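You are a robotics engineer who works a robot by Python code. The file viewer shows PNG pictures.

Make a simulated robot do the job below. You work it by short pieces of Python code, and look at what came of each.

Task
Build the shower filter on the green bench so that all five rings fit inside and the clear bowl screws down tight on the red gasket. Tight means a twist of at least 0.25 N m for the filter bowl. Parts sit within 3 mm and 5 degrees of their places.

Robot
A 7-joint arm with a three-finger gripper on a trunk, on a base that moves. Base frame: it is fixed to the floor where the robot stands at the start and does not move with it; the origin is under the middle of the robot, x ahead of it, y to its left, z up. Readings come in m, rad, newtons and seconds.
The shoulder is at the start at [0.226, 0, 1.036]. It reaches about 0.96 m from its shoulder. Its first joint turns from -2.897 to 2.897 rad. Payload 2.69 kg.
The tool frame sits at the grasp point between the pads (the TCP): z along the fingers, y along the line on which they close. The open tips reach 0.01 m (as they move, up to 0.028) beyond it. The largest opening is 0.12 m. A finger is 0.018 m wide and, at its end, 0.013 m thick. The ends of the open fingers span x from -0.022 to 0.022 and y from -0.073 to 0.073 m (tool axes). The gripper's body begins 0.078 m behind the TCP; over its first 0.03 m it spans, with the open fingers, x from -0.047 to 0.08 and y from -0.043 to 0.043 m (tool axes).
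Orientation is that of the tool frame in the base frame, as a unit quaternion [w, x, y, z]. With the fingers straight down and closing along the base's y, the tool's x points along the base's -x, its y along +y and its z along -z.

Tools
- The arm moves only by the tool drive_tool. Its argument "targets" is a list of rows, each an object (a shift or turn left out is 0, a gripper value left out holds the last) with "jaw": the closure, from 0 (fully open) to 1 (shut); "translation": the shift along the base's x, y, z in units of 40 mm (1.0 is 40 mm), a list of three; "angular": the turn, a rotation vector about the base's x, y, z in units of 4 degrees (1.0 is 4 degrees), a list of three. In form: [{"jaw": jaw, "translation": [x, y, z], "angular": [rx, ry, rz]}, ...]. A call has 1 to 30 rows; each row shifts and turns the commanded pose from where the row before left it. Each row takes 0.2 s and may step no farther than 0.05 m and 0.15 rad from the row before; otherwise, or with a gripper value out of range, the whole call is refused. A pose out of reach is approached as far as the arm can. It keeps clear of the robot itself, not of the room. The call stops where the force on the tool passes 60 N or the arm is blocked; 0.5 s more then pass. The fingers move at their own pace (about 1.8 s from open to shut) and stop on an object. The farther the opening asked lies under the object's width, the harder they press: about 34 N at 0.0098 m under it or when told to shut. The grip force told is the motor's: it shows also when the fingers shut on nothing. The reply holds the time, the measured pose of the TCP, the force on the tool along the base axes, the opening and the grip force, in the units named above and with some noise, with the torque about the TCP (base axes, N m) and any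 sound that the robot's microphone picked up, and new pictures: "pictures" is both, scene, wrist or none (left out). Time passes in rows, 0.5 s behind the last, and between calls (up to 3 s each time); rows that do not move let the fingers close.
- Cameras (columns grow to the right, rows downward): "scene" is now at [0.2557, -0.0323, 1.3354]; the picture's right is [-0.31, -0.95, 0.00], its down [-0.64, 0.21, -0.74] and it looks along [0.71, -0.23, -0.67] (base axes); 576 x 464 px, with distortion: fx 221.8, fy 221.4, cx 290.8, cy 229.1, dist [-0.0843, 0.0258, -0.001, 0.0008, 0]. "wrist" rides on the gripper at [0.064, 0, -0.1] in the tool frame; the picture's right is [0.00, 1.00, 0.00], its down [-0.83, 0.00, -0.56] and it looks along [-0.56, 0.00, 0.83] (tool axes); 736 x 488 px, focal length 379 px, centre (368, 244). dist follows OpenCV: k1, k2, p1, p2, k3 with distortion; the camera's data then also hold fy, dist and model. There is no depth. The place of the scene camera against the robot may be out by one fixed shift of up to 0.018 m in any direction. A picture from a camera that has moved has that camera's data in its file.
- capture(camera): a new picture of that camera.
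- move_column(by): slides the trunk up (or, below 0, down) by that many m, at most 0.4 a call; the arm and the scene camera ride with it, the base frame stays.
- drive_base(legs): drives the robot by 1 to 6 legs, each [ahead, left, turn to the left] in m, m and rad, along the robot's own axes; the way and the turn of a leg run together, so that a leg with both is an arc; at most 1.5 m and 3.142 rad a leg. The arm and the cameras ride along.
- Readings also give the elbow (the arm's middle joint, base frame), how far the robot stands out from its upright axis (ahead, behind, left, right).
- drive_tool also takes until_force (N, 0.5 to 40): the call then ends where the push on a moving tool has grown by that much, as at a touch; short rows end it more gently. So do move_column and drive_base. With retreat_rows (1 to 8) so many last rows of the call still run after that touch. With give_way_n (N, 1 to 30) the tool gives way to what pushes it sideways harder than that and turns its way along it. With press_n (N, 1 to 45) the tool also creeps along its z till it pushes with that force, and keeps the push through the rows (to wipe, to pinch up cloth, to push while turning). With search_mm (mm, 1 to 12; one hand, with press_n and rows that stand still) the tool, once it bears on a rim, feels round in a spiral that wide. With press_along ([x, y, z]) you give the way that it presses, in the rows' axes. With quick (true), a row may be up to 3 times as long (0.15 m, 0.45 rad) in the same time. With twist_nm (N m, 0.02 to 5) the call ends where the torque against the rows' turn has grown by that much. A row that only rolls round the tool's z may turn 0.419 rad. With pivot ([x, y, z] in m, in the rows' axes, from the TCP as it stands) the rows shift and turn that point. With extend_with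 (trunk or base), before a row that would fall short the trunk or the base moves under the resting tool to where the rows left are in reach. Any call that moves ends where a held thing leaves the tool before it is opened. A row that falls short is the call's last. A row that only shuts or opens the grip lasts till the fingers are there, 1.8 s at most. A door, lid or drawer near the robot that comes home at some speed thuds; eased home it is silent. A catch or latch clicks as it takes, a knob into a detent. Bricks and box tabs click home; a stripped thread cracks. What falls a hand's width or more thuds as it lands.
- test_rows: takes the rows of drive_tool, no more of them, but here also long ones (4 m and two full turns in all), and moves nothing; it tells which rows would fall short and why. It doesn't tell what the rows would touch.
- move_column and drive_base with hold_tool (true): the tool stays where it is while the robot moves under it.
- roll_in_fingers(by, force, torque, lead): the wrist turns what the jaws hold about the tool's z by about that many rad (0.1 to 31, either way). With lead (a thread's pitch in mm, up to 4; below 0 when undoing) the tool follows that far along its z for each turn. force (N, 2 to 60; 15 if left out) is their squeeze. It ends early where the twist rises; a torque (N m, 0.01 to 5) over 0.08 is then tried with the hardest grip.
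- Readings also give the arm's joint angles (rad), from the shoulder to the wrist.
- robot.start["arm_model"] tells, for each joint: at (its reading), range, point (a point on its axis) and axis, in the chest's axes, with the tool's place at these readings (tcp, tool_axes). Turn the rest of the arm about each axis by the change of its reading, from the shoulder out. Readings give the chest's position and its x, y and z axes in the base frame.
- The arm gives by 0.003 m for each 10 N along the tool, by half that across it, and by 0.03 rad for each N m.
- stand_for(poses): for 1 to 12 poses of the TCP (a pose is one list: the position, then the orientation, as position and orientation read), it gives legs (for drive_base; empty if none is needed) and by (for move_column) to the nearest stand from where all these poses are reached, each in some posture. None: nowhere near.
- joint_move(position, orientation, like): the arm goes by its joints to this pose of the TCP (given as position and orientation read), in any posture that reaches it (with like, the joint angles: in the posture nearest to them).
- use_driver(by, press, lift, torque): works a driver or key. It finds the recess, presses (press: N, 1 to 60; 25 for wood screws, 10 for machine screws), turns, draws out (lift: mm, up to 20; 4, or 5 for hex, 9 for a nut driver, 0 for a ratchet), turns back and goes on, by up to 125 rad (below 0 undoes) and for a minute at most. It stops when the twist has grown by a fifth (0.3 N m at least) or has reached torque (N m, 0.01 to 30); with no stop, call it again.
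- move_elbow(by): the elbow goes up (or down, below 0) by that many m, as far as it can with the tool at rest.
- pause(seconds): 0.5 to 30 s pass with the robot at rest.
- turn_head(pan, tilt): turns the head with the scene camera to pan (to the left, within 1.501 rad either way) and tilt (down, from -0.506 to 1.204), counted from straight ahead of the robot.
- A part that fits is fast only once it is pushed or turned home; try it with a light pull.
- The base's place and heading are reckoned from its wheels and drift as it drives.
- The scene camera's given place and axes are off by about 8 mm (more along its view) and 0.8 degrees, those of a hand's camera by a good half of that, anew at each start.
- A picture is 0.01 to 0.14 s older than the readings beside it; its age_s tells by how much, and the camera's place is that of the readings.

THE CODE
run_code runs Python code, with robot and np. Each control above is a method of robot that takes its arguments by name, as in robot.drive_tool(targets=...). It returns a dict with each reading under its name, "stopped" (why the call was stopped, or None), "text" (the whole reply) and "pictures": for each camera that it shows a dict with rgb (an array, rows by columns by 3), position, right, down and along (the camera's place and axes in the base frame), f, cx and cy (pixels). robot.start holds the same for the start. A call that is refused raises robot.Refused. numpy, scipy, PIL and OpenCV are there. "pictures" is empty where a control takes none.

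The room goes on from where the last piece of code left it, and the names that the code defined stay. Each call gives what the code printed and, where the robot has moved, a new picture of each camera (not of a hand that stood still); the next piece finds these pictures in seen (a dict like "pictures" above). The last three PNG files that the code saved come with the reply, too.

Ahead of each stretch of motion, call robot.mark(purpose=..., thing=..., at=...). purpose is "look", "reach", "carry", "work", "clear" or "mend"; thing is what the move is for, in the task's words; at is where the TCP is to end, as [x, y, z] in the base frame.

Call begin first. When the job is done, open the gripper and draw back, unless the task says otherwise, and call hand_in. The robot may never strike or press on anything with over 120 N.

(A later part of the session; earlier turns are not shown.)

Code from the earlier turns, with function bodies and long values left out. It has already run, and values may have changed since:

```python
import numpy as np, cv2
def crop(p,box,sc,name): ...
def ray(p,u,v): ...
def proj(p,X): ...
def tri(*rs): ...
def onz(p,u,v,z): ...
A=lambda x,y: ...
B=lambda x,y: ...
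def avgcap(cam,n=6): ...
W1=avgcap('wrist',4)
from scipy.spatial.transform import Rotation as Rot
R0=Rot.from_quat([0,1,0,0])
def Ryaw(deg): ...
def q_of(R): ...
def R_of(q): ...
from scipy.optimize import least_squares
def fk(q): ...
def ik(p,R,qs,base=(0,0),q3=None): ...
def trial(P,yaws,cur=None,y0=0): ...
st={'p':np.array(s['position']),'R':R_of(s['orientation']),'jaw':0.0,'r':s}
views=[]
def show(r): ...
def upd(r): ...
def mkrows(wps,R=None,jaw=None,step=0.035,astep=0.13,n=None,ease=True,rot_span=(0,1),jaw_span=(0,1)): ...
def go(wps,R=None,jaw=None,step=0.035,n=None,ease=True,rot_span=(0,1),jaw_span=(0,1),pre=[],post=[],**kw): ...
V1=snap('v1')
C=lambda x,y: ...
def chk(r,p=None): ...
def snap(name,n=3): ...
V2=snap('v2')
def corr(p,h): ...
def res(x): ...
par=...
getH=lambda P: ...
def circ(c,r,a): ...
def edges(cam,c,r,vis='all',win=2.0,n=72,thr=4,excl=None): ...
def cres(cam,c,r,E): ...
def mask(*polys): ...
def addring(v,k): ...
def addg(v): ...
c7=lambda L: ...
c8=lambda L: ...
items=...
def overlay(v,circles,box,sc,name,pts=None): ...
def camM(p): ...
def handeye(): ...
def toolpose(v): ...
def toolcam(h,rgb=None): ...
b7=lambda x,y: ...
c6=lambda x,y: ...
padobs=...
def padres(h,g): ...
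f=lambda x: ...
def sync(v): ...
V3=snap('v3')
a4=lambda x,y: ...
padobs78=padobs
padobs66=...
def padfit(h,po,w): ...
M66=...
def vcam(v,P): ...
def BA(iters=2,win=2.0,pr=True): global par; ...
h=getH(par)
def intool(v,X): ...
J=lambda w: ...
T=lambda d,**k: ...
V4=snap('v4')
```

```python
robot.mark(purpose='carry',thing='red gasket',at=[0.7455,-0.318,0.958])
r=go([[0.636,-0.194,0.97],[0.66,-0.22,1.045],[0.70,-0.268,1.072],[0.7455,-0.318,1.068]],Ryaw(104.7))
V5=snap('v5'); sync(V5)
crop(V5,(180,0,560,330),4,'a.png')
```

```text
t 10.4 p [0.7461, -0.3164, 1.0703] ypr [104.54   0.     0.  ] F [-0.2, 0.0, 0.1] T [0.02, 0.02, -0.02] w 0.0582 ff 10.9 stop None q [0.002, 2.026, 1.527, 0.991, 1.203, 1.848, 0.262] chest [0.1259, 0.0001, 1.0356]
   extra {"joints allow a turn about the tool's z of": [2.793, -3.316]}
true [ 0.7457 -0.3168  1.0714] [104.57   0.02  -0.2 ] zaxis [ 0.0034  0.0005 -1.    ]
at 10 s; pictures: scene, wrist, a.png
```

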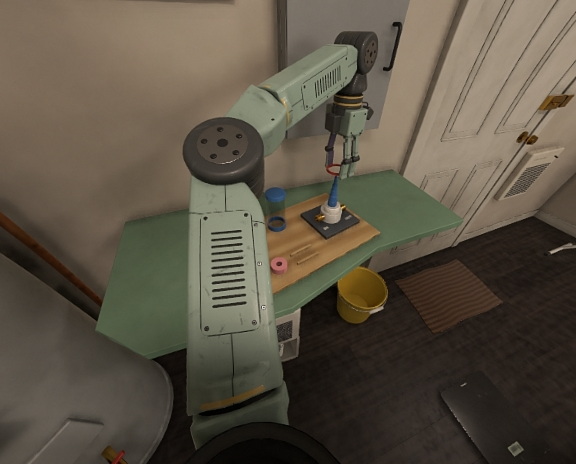

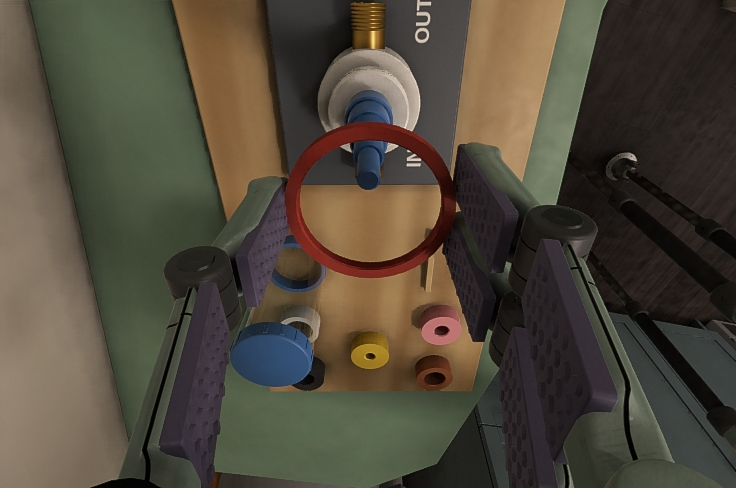

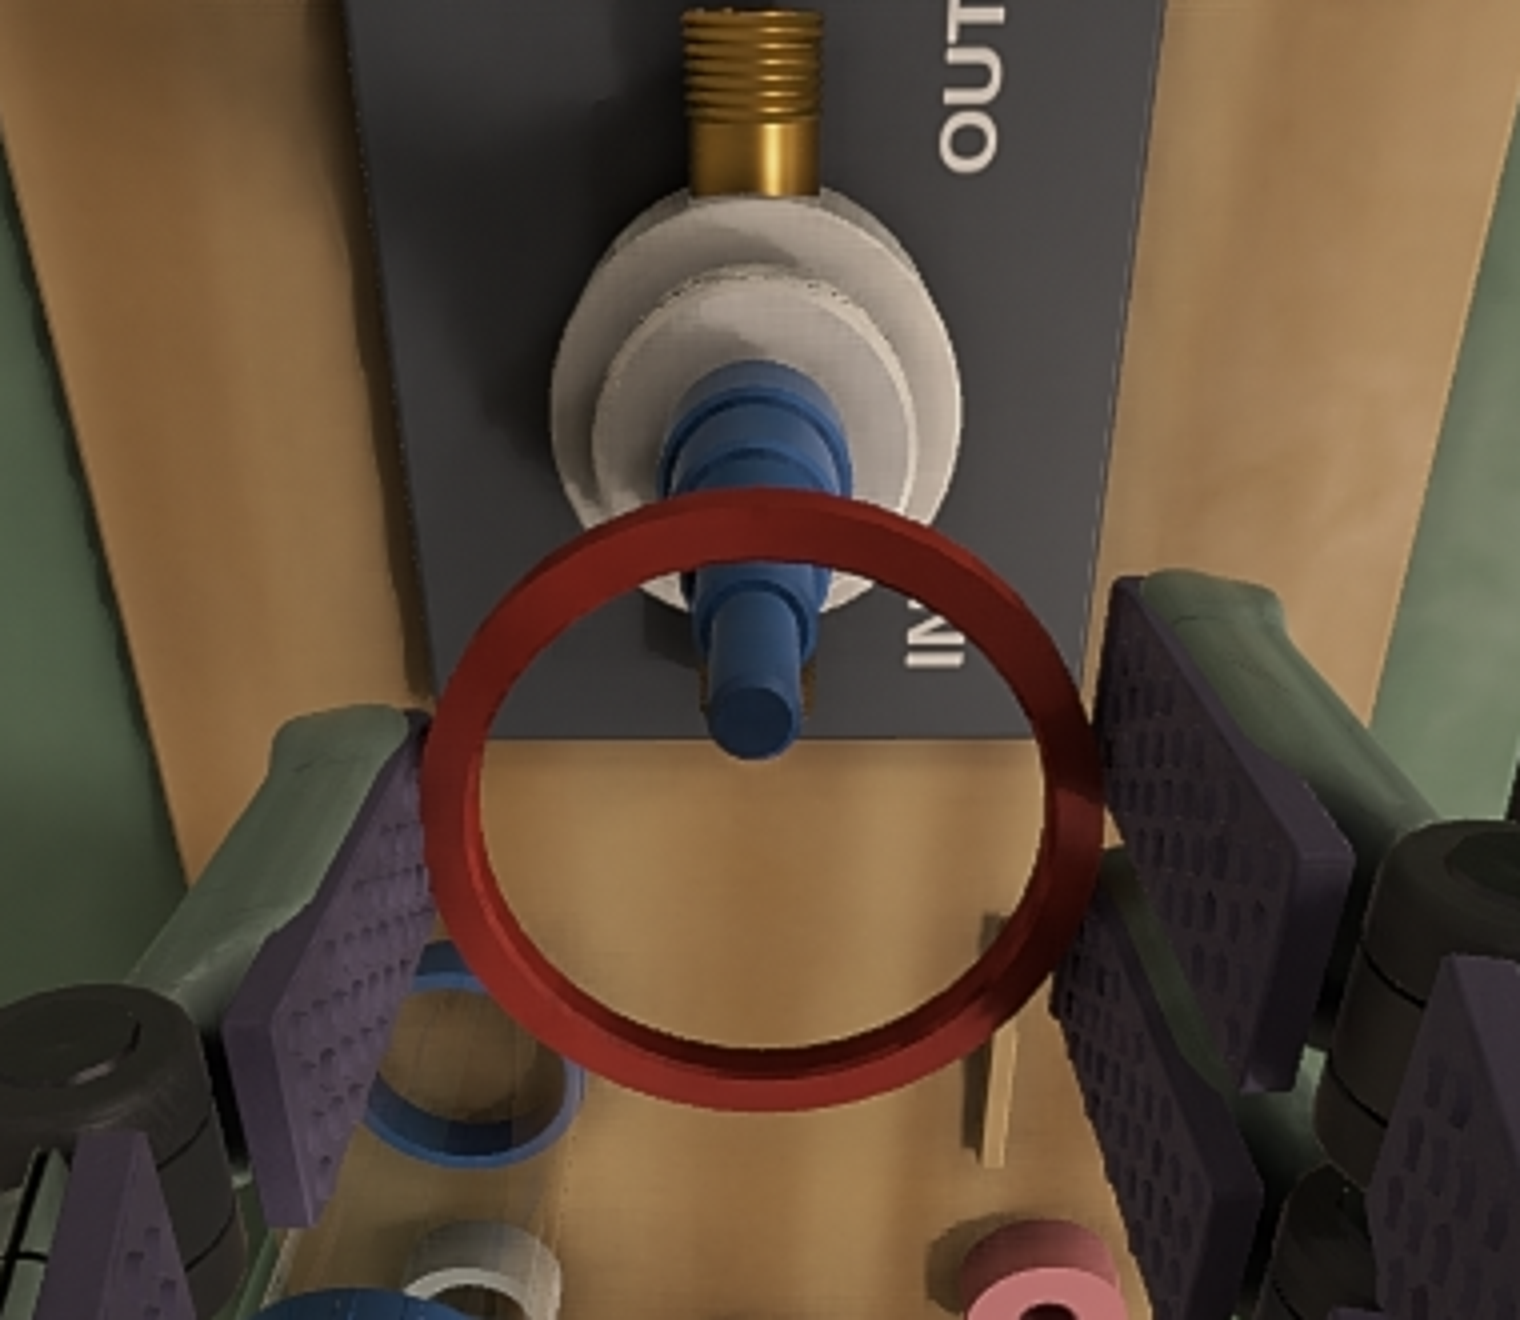

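```python
M58=mask([(288,176),(290,226),(260,306),(240,310),(215,488),(118,488),(163,255),(248,178)],[(457,143),(442,256),(474,342),(492,350),(500,488),(736,488),(600,210),(498,146)])
V5['ex']=M58
for k in 'yellow pink brown'.split(): addring(V5,k)
a5=lambda L:np.array([(180+x/4-.5,y/4-.5) for x,y in L])
par.update(tz=1.033,tr=0.004,bowlx=0.772,bowly=-0.152,bz=0.995,br=0.029,bcr=0.029,bcz=0.892,bci=0.0245)
items+=[[V5,('hx','hy','sz','sr'),'',a5([(551,410),(580,295),(660,218),(755,197),(850,222),(935,305),(962,410),(930,520),(585,522),(840,606),(675,607)])],
[V5,('hx','hy','nz','nr'),'',a5([(592,440),(917,440),(905,505)])],
[V5,('hx','hy','nz','p1r'),'',a5([(755,360),(700,378),(810,378)])],
[V5,('hx','hy','tz','tr'),'',a5([(752,686),(712,722),(792,722),(752,758)])],
[W1,('hx','hy','tz','tr'),'',c8([(305,1083),(360,1083),(332,1103)])]]
print(tri(ray(vcam(W1,par),*B(803,848)),ray(vcam(V5,par),271,359.5)))
par['bowlx'],par['bowly'],par['bz']=tri(ray(vcam(W1,par),*B(803,848)),ray(vcam(V5,par),271,359.5))[0]
for v in (W1,V1,V5): items.append([v,('bowlx','bowly','bz','br'),'far',None])
for v in (W1,V1,V2,V3): items.append([v,('bowlx','bowly','rb','bcr'),'near',None])
data=BA(3)
def infit(v,circs,c0,free=(0,1,2),win=2,tilt=False,excl=None):
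    # fit a stack of coaxial circles (dz,r,vis) in a level frame riding on the tool; returns tool coords
    t=toolcam(getH(par),v['rgb']); F=np.diag([-1.,1,-1]); cam=dict(t)
    for k in('position','right','down','along'): cam[k]=F@t[k]
    c=F@np.array(c0,float); free=list(free)
    for w in (win*2.5,win*1.5,win):
        Es=[edges(cam,c+[0,0,dz],r_,vis,w,excl=v.get('ex') if excl is None else excl) for dz,r_,vis in circs]
        def f(x):
            cc=c.copy();cc[free]=x
            return np.concatenate([cres(cam,cc+[0,0,dz],r_,E) for (dz,r_,vis),E in zip(circs,Es) if len(E)])
        so=least_squares(f,c[free],x_scale=.001,loss='cauchy',f_scale=.5);c[free]=so.x
    print('  infit',F@c,len(so.fun),np.median(abs(so.fun)).round(2)); return F@c
gt=par['gz']-par['gb'];GC=[(0,par['gro'],'far'),(-gt,par['gro'],'near'),(0,par['gri'],'near'),(-gt,par['gri'],'far')]
g=infit(V5,GC,[0,0,0.0155])
print('tip',intool(V5,[par['hx'],par['hy'],par['tz']]),'neck',intool(V5,[par['hx'],par['hy'],par['nz']]))
overlay(V5,[([par[n] for n in nm[:3]],par[nm[3]]) for v,nm,E in data if v is V5],(220,30,480,400),4,'a.png')
```

```text
(array([ 0.7715, -0.1508,  0.9946]), [np.float64(0.00030363548979521276), np.float64(0.00030363548979514885)])
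n 1726 med 0.18225418230704474
{'rz': 0.893, 'rb': 0.8752, 'rr': 0.021, 'gz': 0.888, 'gb': 0.8828, 'gro': 0.0294, 'gri': 0.0254, 'hx': 0.7463, 'hy': -0.3177, 'sz': 0.92, 'sr': 0.0328, 'nz': 0.9375, 'nr': 0.0233, 'pz': 0.8896, 'p1r': 0.014, 'p1z': 0.958, 'whitex': 0.7553, 'whitey': -0.0717, 'whiter': 0.014, 'brownx': 0.5895, 'browny': -0.0355, 'brownr': 0.012, 'blackx': 0.7336, 'blacky': 0.0051, 'blackr': 0.0098, 'pinkx': 0.6111, 'pinky': -0.1123, 'pinkr': 0.0075, 'yellowx': 0.6724, 'yellowy': -0.0536, 'yellowr': 0.0053, 'gasketx': 0.6328, 'gaskety': -0.1891, 'h0': -0.0004, 'h1': 0.0002, 'h2': 0.0001, 'h3': -0.0034, 'h4': 0.0018, 'h5': -0.0087, 'h6': -0.0003, 'tz': 1.0325, 'tr': 0.004, 'bowlx': 0.7716, 'bowly': -0.1501, 'bz': 0.9965, 'br': 0.0279, 'bcr': 0.0286, 'bcz': 0.892, 'bci': 0.0245}
start [-0.0002  0.     -0.0002 -0.0001  0.0008 -0.0001]
v1 [ 0.0003  0.0001  0.0002  0.     -0.0006 -0.    ]
v2 [ 0.0004 -0.0003  0.0002  0.0005 -0.0005  0.0005]
v3 [-0.0006  0.0003 -0.0001 -0.0003  0.0007 -0.0001]
v5 [-0.     -0.0001 -0.0001  0.0002  0.0004 -0.0001]
  infit [-0.0005  0.0007  0.0156] 113 0.26
tip [ 0.001  -0.0003  0.0388] neck [0.001  0.     0.1339]
at 10 s; pictures: a.png
```

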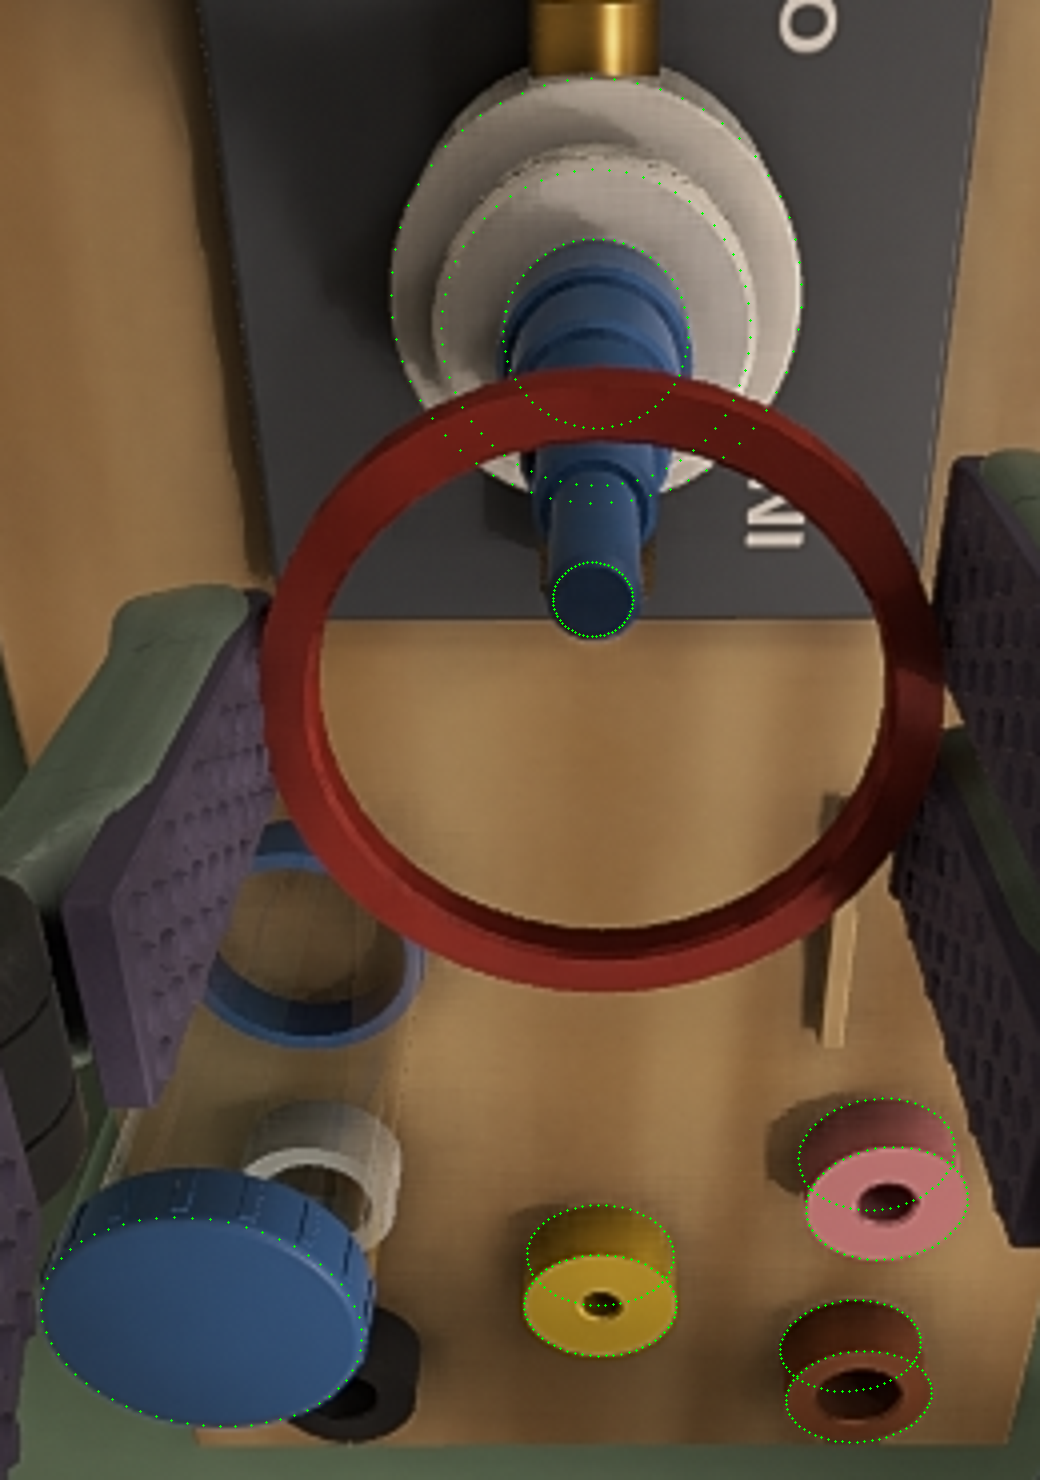

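```python
Rc=Ryaw(104.7)*toolpose(V4)[1].inv()*Ryaw(104.7)*toolpose(V2)[1].inv()*Ryaw(104.7)*V1['R'].inv()*Ryaw(50)
print((Rc*R0.inv()).as_euler('ZYX',degrees=True),Rc.apply([0,0,1]))
st['p']=np.array([0.7457,-0.3172,1.070]);st['R']=Rc
def drive(rows,**kw):
    r=robot.drive_tool(targets=rows,**kw); st['r']=r; show(r)
    if r['stopped'] or 'press_n' in kw or 'give_way_n' in kw:
        st['p']=np.array(r['position']); st['R']=R_of(r['orientation']); print(r['text'])
    else:
        for w in rows:
            st['p']=st['p']+0.04*np.array(w.get('translation',[0,0,0])); st['R']=Rot.from_rotvec(np.radians(4*np.array(w.get('angular',[0,0,0.]))))*st['R']
    return r
def go(wps,R=None,jaw=None,step=0.035,n=None,ease=True,rot_span=(0,1),jaw_span=(0,1),pre=[],post=[],**kw):
    return drive(pre+mkrows(wps,R,jaw,step,n=n,ease=ease,rot_span=rot_span,jaw_span=jaw_span)+post,**kw)
def sync(v):
    p,R=toolpose(v); print('true',p,'cmd',st['p'],'err mm',((p-st['p'])*1000).round(1),(R*R0.inv()).as_euler('ZYX',degrees=True).round(2),'zaxis',R.apply([0,0,1]))
r=go([[0.7471,-0.318,0.9635]],Ryaw(104.7),step=0.025)
V6=snap('v6'); sync(V6); V6['ex']=M58
g=infit(V6,GC,g)
print('neck',intool(V6,[par['hx'],par['hy'],par['nz']]))
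ax=[par['hx'],par['hy']]
overlay(V6,[(ax+[par['nz']],par['nr']),(ax+[par['nz']],par['p1r']),(ax+[par['sz']],par['sr'])],(250,80,490,320),6,'a.png')
```

```text
[104.7374   0.1635   0.048 ] [-0.0001 -0.003  -1.    ]
t 11.9 p [0.7478, -0.3171, 0.9624] ypr [104.54   0.     0.  ] F [-0.2, 1.4, 0.4] T [-0.01, -0.01, -0.02] w 0.0582 ff 10.5 stop None q [-0.084, 1.895, 1.58, 1.211, 1.264, 1.676, 0.173] chest [0.126, -0.0001, 1.0356]
   extra {"joints allow a turn about the tool's z of": [2.793, -3.316]}
true [ 0.7475 -0.3167  0.9627] cmd [ 0.7471 -0.318   0.9635] err mm [ 0.4  1.3 -0.8] [104.71  -0.11  -0.07] zaxis [ 0.0007  0.0021 -1.    ]
  infit [-0.0002  0.0006  0.0153] 92 0.27
neck [0.0006 0.0015 0.0252]
at 12 s; pictures: scene, wrist, a.png
```

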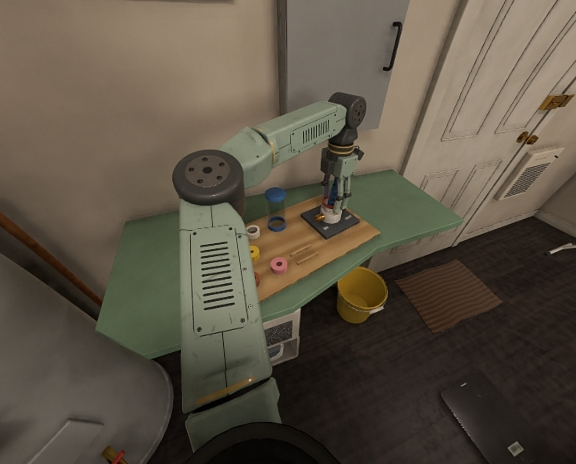

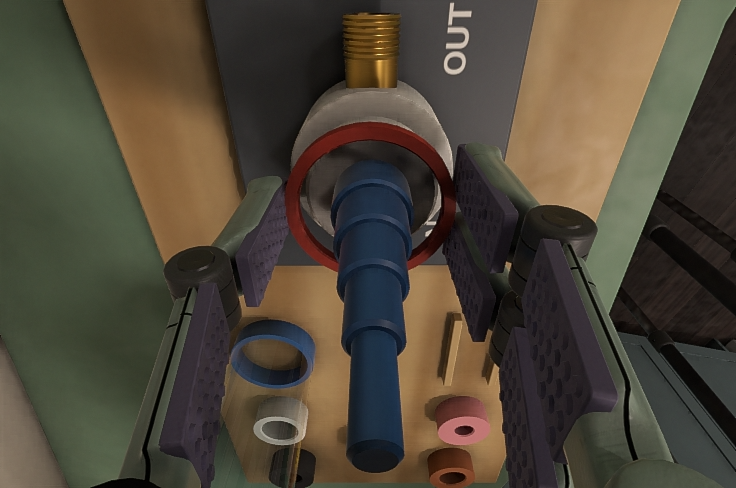

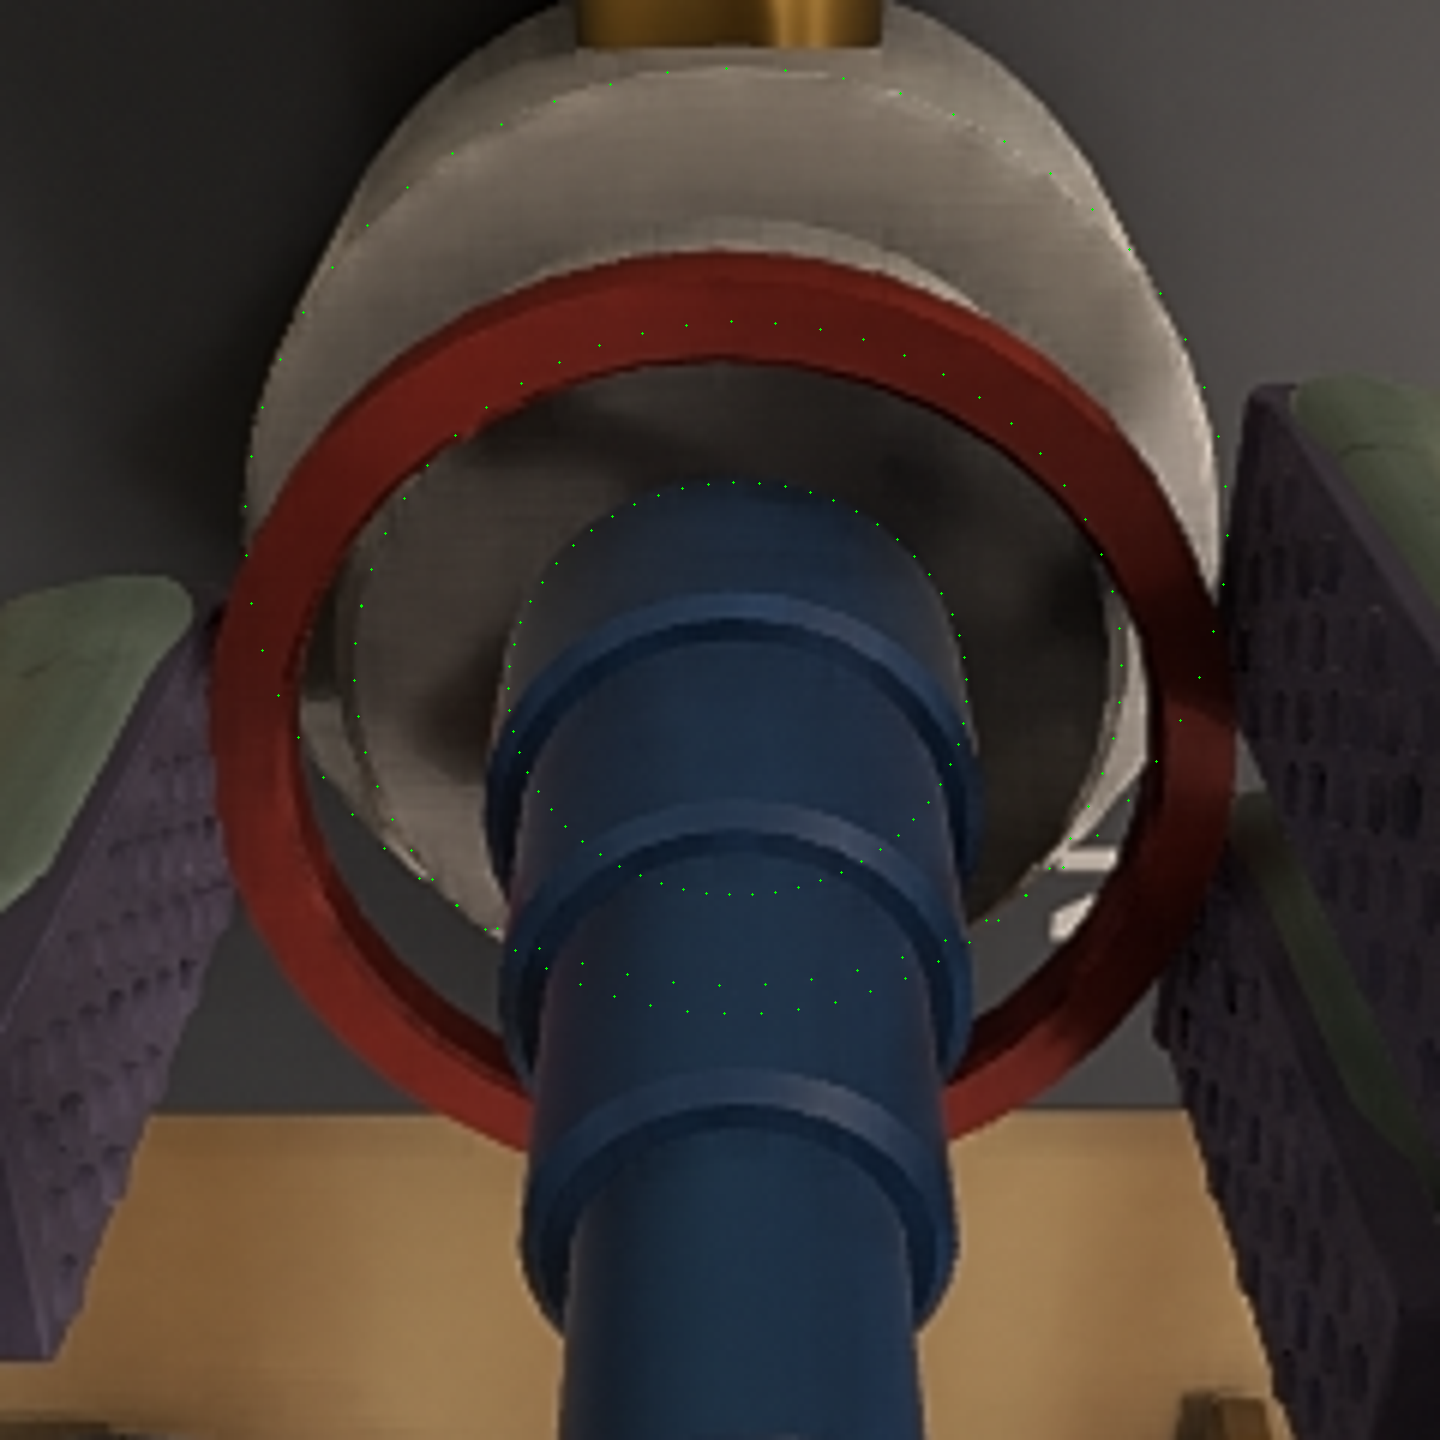

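```python
r=drive([T([-0.0003,-0.0011,-0.002]),T([0,0,-0.002]),T([0,0,-0.0015]),T([0,0,-0.0012]),T([0,0,-0.001])],until_force=4)
V7=snap('v7'); sync(V7); V7['ex']=M58
g=infit(V7,GC,g)
print('neck',intool(V7,[par['hx'],par['hy'],par['nz']]))
overlay(V7,[(ax+[par['nz']],par['nr']),(ax+[par['nz']],par['p1r']),(ax+[par['sz']],par['sr'])],(250,80,490,320),6,'a.png')
```

```text
t 13.3 p [0.7478, -0.3185, 0.9551] ypr [104.54   0.     0.  ] F [0.1, 0.4, 0.6] T [0.04, -0.03, -0.03] w 0.0582 ff 11.0 stop None q [-0.084, 1.885, 1.587, 1.22, 1.271, 1.663, 0.168] chest [0.126, -0.0001, 1.0356]
   extra {"joints allow a turn about the tool's z of": [2.793, -3.316]}
true [ 0.7474 -0.3193  0.9542] cmd [ 0.7468 -0.3191  0.9558] err mm [ 0.6 -0.2 -1.6] [104.64  -0.08  -0.1 ] zaxis [ 0.0014  0.0018 -1.    ]
  infit [-0.0002  0.0005  0.0153] 86 0.18
neck [-0.0018  0.0007  0.0167]
at 13 s; pictures: scene, wrist, a.png
```

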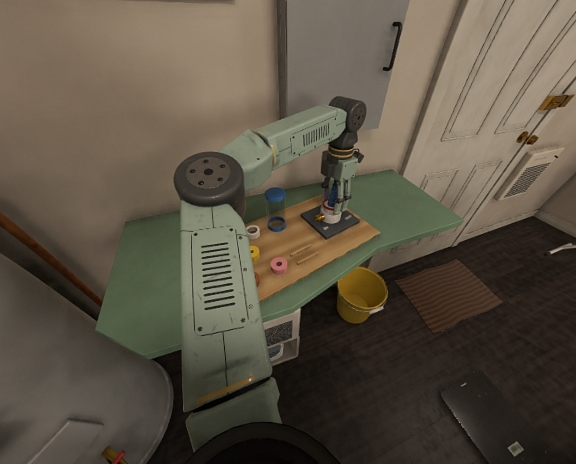

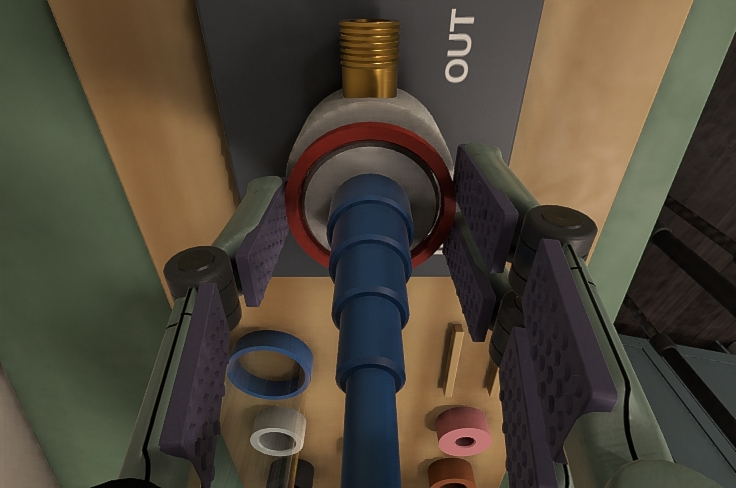

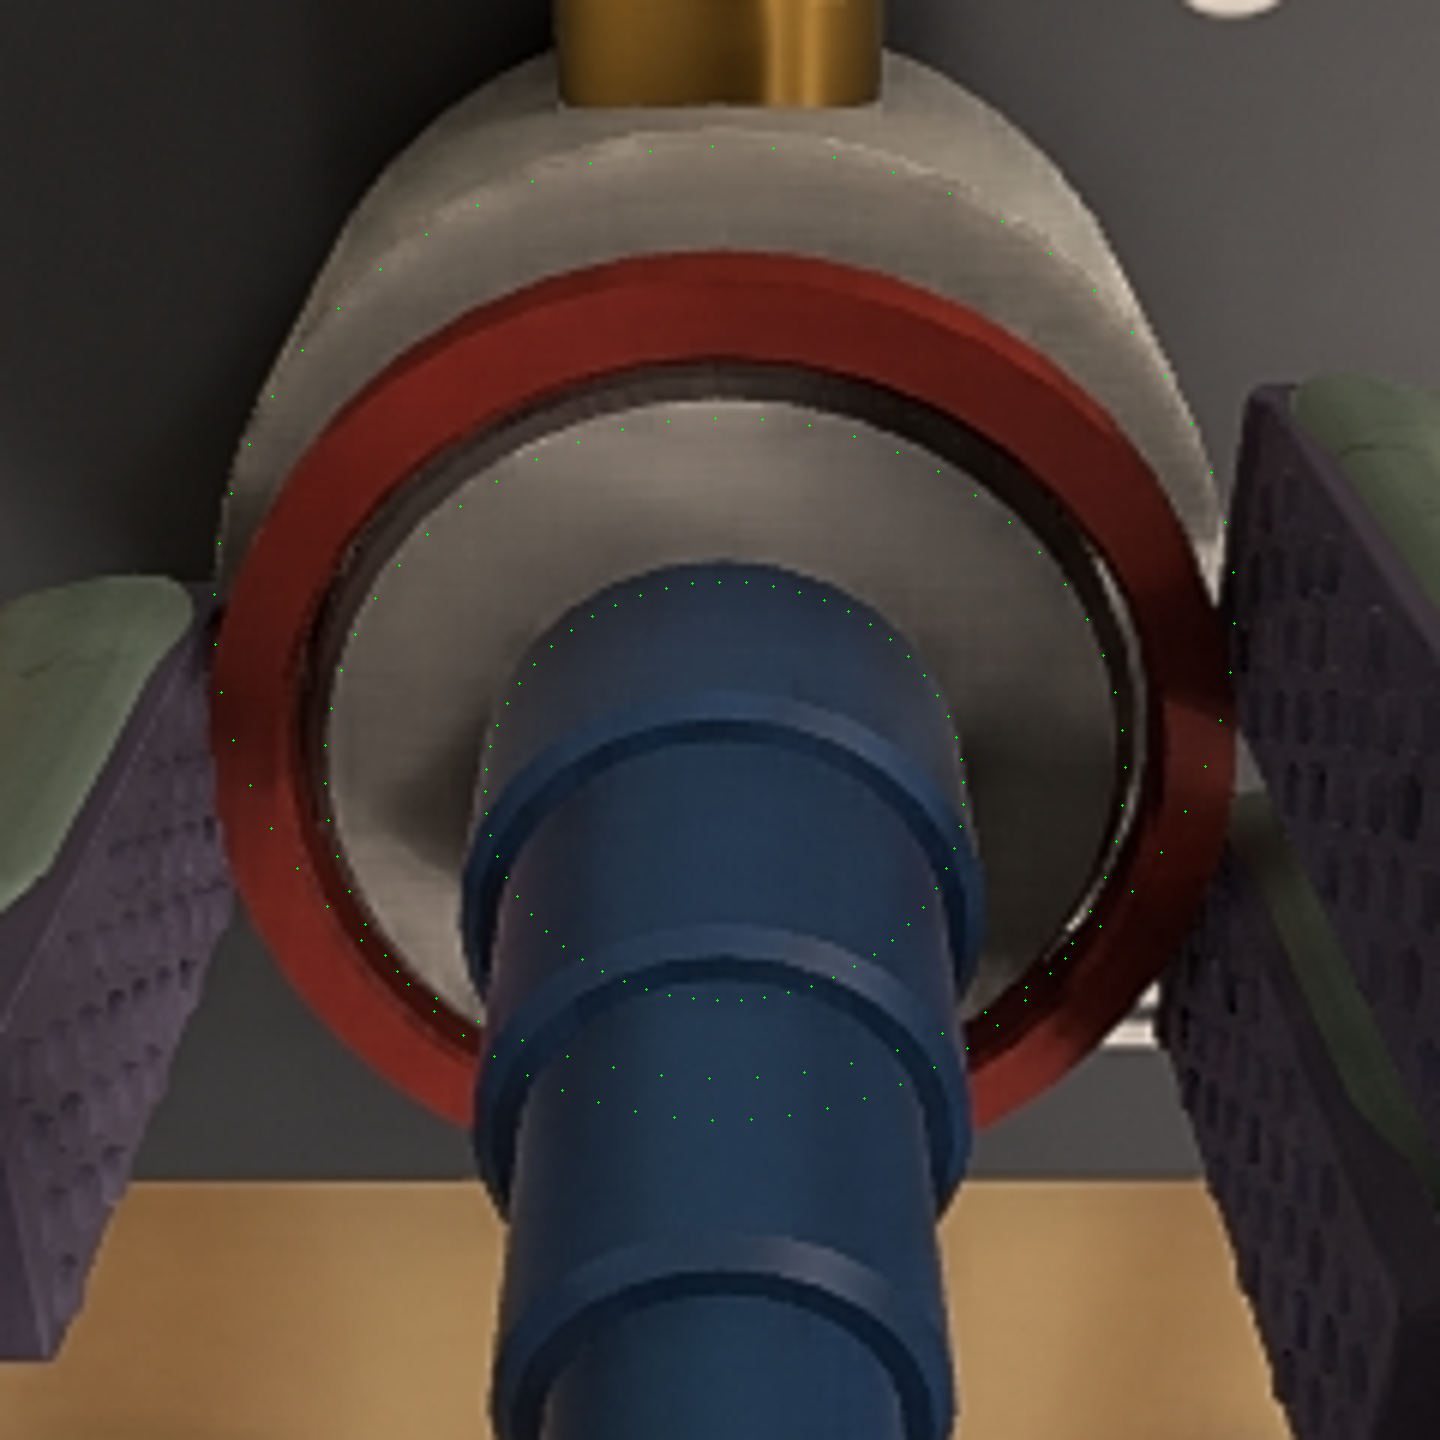

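```python
r=drive([T([0,0,-0.0012])]*10,until_force=3)
V8=snap('v8'); sync(V8); V8['ex']=M58
crop(V8,(250,80,490,320),5,'a.png')
```

```text
t 15.1 p [0.7474, -0.3204, 0.9513] ypr [104.54   0.     0.  ] F [-0.2, 0.3, 0.3] T [0.05, -0.02, 0.02] w 0.0582 ff 10.6 stop stopped in row 6: the force on the tool changed by as much as was asked; the commanded pose now lies on the row's line, as far along as the tool got q [-0.084, 1.88, 1.59, 1.223, 1.272, 1.658, 0.164] chest [0.126, -0.0001, 1.0355]
   extra {"joints allow a turn about the tool's z of": [2.793, -3.316], 'stopped in row 6': "the force on the tool changed by as much as was asked; the commanded pose now lies on the row's line, as far along as the tool got"}
time: 15.1
position: [0.7474, -0.3204, 0.9513]
orientation: [0.0, 0.791, -0.612, 0.0]
force: [-0.2, 0.3, 0.3]
torque: [0.05, -0.02, 0.02]
gripper_width: 0.0582
finger_force: 10.6
joint angles: [-0.084, 1.88, 1.59, 1.223, 1.272, 1.658, 0.164]
elbow: [0.5708, -0.009, 1.1458]
joints allow a turn about the tool's z of: [2.793, -3.316]
trunk travel left (down, up): [-0.613, 0.001]
robot x, y, heading: [0.0, 0.0009, 0.003]
stands out: [0.796, 0.306, 0.306, 0.407]
chest position: [0.126, -0.0001, 1.0355]
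chest axes: [[1.0, 0.0, 0.0], [0.0, 1.0, 0.0], [0.0, 0.0, 1.0]]
head pan, tilt: [-0.312, 0.733]
stopped in row 6: the force on the tool changed by as much as was asked; the commanded pose now lies on the row's line, as far along as the tool got
true [ 0.748  -0.3196  0.9506] cmd [ 0.7474 -0.3204  0.9513] err mm [ 0.6  0.8 -0.7] [104.61  -0.09  -0.17] zaxis [ 0.0025  0.0024 -1.    ]
at 15 s; pictures: scene, wrist, a.png
```

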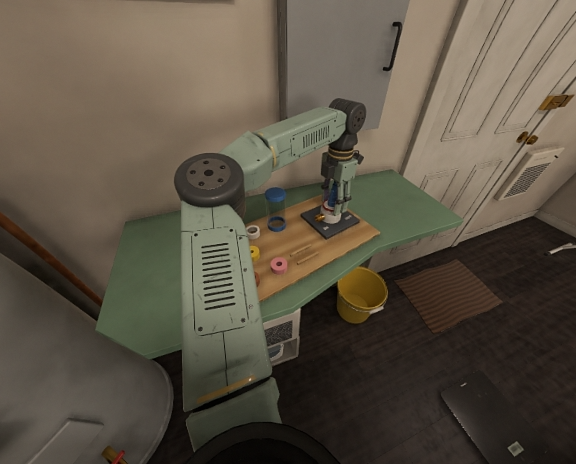

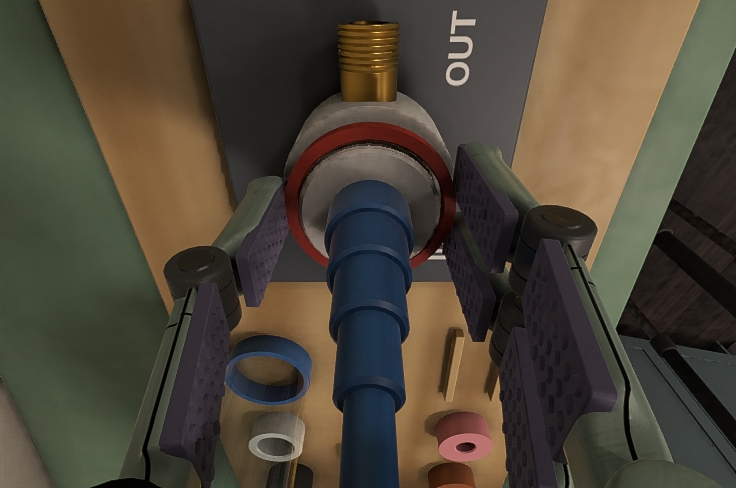

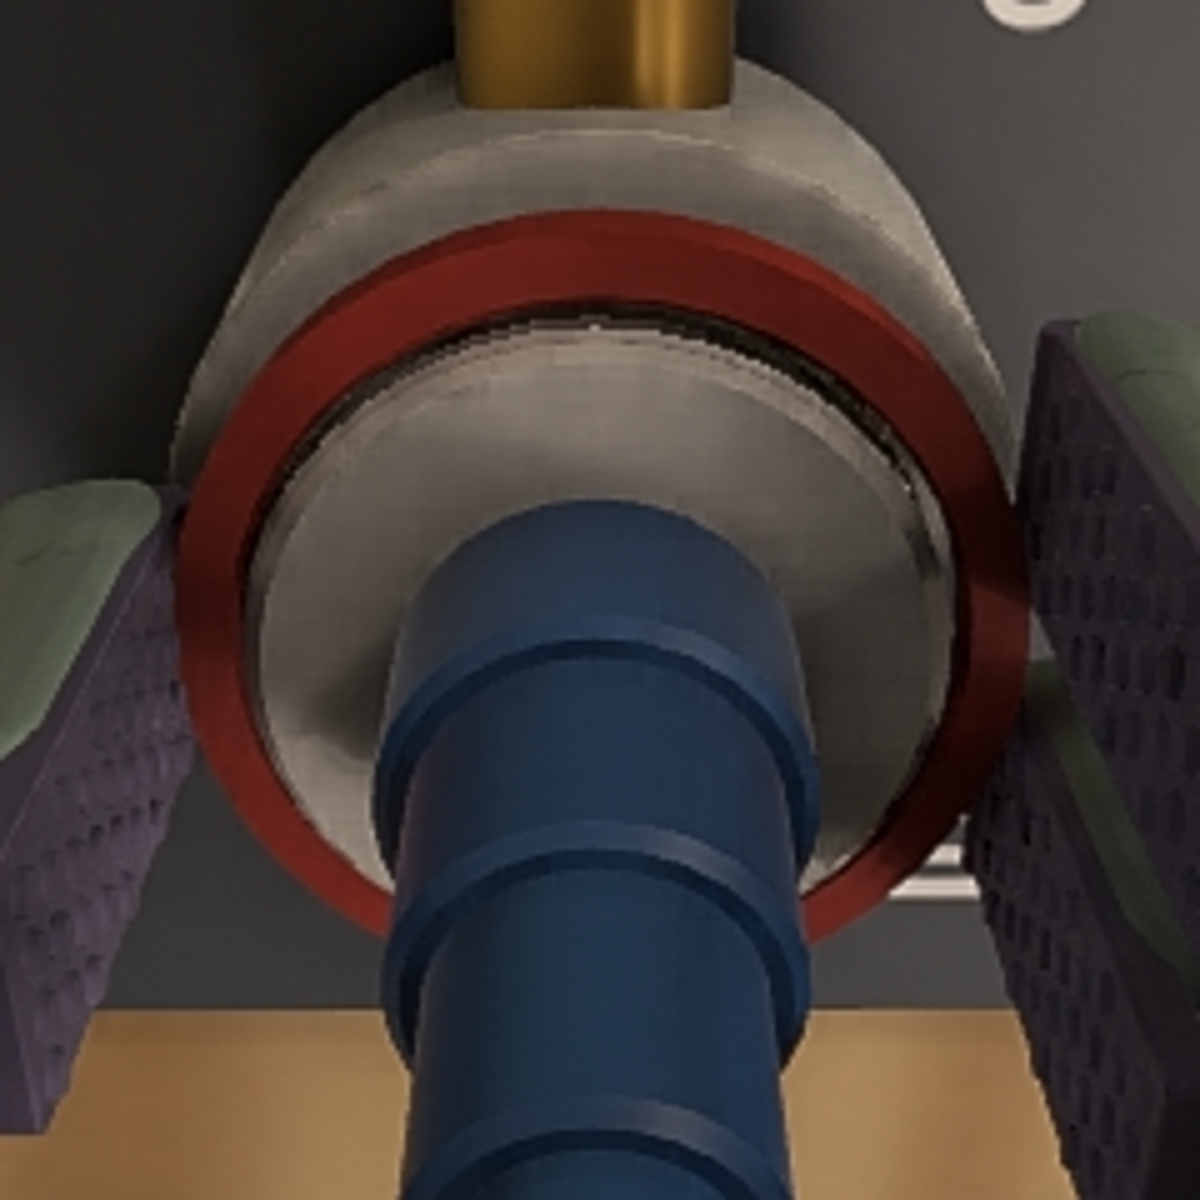

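```python
st['p']=np.array([0.7468,-0.3191,0.9513]);st['R']=Ryaw(104.7)
robot.mark(purpose='clear',thing='red gasket',at=[0.7468,-0.3185,1.068])
r=drive([{'jaw':J(0.067)}])
V9=snap('v9'); sync(V9); V9['ex']=M66
g2=infit(V9,GC,[0,0,0.026])
print('shoulder',intool(V9,ax+[par['sz']]))
crop(V9,(250,80,490,320),5,'a.png')
```

```text
t 15.6 p [0.7474, -0.3204, 0.9513] ypr [104.54   0.     0.  ] F [0.9, 0.1, -1.1] T [-0.03, -0.04, 0.0] w 0.0673 ff 0.2 stop None q [-0.084, 1.88, 1.59, 1.223, 1.272, 1.658, 0.164] chest [0.126, -0.0001, 1.0356]
   extra {'mean force': [0.09, -0.11, 0.03], "joints allow a turn about the tool's z of": [2.793, -3.316]}
true [ 0.748  -0.3196  0.9506] cmd [ 0.7468 -0.3191  0.9513] err mm [ 1.2 -0.5 -0.7] [104.61  -0.09  -0.17] zaxis [ 0.0025  0.0024 -1.    ]
  infit [-0.0016  0.0004  0.0256] 94 0.58
shoulder [-0.0022  0.0013  0.0306]
at 16 s; pictures: scene, wrist, a.png
```

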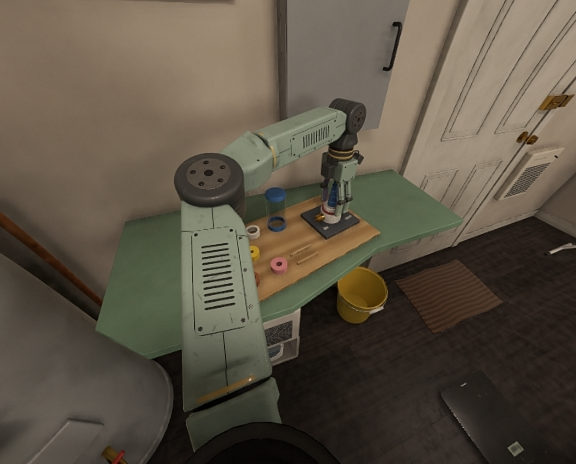

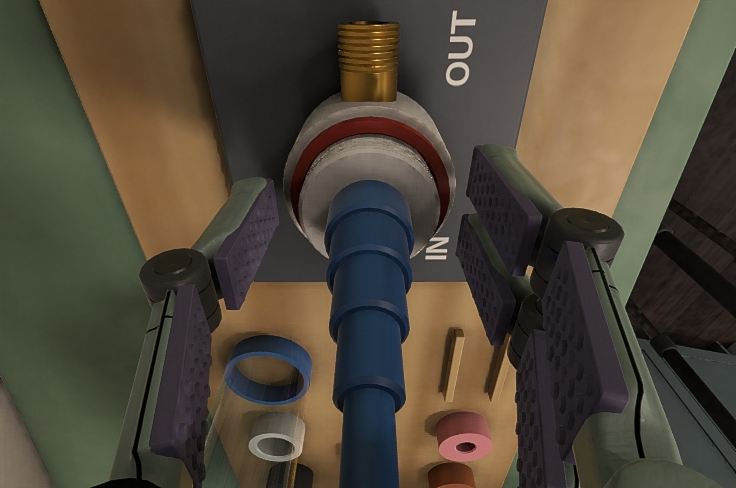

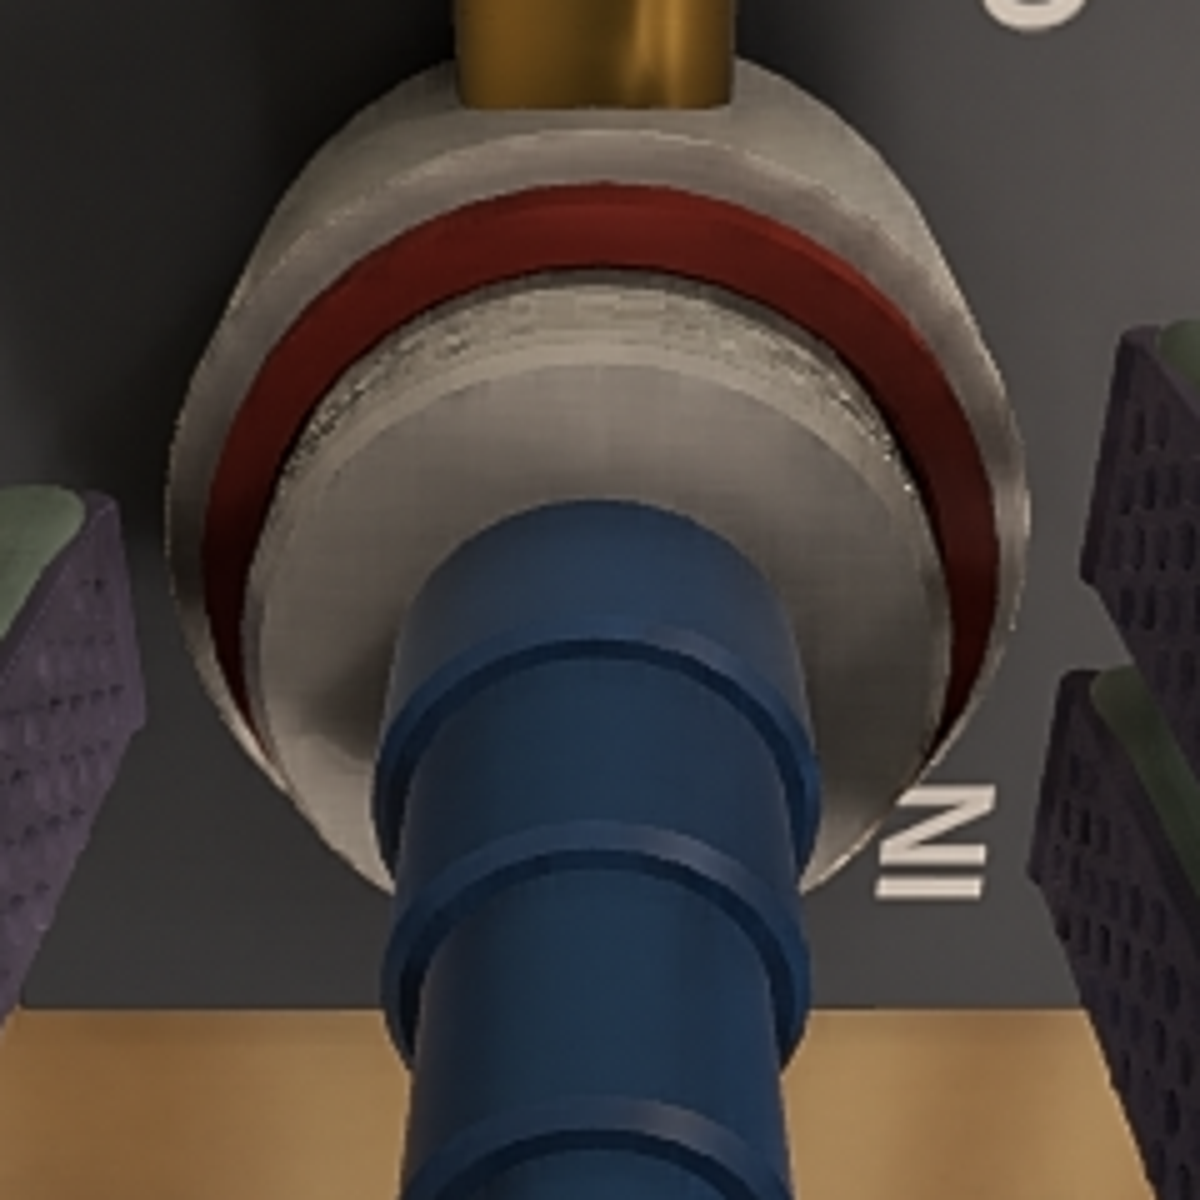

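```python
def dense(wps,rad=0.02,p0=None):
    W=[np.array(st['p'] if p0 is None else p0)]+[np.array(w,float) for w in wps]; out=[W[0]]
    rads=np.broadcast_to(rad,(max(len(W)-2,0),))
    for i in range(1,len(W)-1):
        a=W[i-1]-W[i];b=W[i+1]-W[i];la=np.linalg.norm(a);lb=np.linalg.norm(b)
        A_=W[i]+a/la*min(rads[i-1],la*(1 if i==1 else .5));B_=W[i]+b/lb*min(rads[i-1],lb*(1 if i==len(W)-2 else .5))
        out+=[(1-t)**2*A_+2*t*(1-t)*W[i]+t*t*B_ for t in np.linspace(0,1,9)]
    return np.array(out+[W[-1]])
def path(wps,R=None,jaw=None,rad=0.02,step=0.035,rot_span=(0,1),jaw_at=0.0,astep=0.135):
    W=dense(wps,rad); d=np.r_[0,np.cumsum(np.linalg.norm(np.diff(W,axis=0),axis=1)+1e-9)]; L=d[-1]; d/=L
    rv=np.zeros(3) if R is None else (R*st['R'].inv()).as_rotvec()
    n=int(max(3,np.ceil(1.35*L/step),np.ceil(1.35*np.linalg.norm(rv)/astep/(rot_span[1]-rot_span[0]))))
    t=np.linspace(0,1,n+1);u=0.3*t+0.7*(3*t**2-2*t**3)
    X=np.stack([np.interp(u,d,W[:,k]) for k in range(3)],1); ur=np.clip((u-rot_span[0])/(rot_span[1]-rot_span[0]),0,1)
    rows=[]
    for i in range(n):
        row=T(X[i+1]-X[i],angular=[float(v) for v in np.degrees(rv)*(ur[i+1]-ur[i])/4])
        if jaw is not None and u[i]>=jaw_at: row['jaw']=jaw
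        rows.append(row)
    st['X']=X
    return rows
robot.mark(purpose='reach',thing='white ring',at=[0.7553,-0.0717,0.904])
rows=path([[0.7468,-0.3185,1.082],[0.752,-0.066,1.055],[0.755,-0.070,0.955]],Ryaw(12),jaw=J(0.051),rad=0.025,rot_span=(0.08,0.8),jaw_at=0.08)
print(len(rows),robot.test_rows(targets=rows)['text'])
r=drive(rows)
V10=snap('v10'); sync(V10)
crop(V10,(0,0,736,488),2,'a.png')
```

```text
23 every row is in reach
t 20.6 p [0.7558, -0.0707, 0.9543] ypr [11.93  0.01 -0.11] F [0.5, -0.7, 0.0] T [0.0, -0.01, 0.0] w 0.0512 ff 0.0 stop None q [-0.686, 1.784, 1.384, 1.588, 1.351, 1.747, 1.993] chest [0.1261, -0.0001, 1.0358]
   extra {"joints allow a turn about the tool's z of": [1.047, -5.061]}
true [ 0.7542 -0.0702  0.9553] cmd [ 0.755 -0.07   0.955] err mm [-0.8 -0.2  0.3] [11.97  0.04 -0.27] zaxis [ 0.0003 -0.0047 -1.    ]
at 21 s; pictures: scene, wrist, a.png
```

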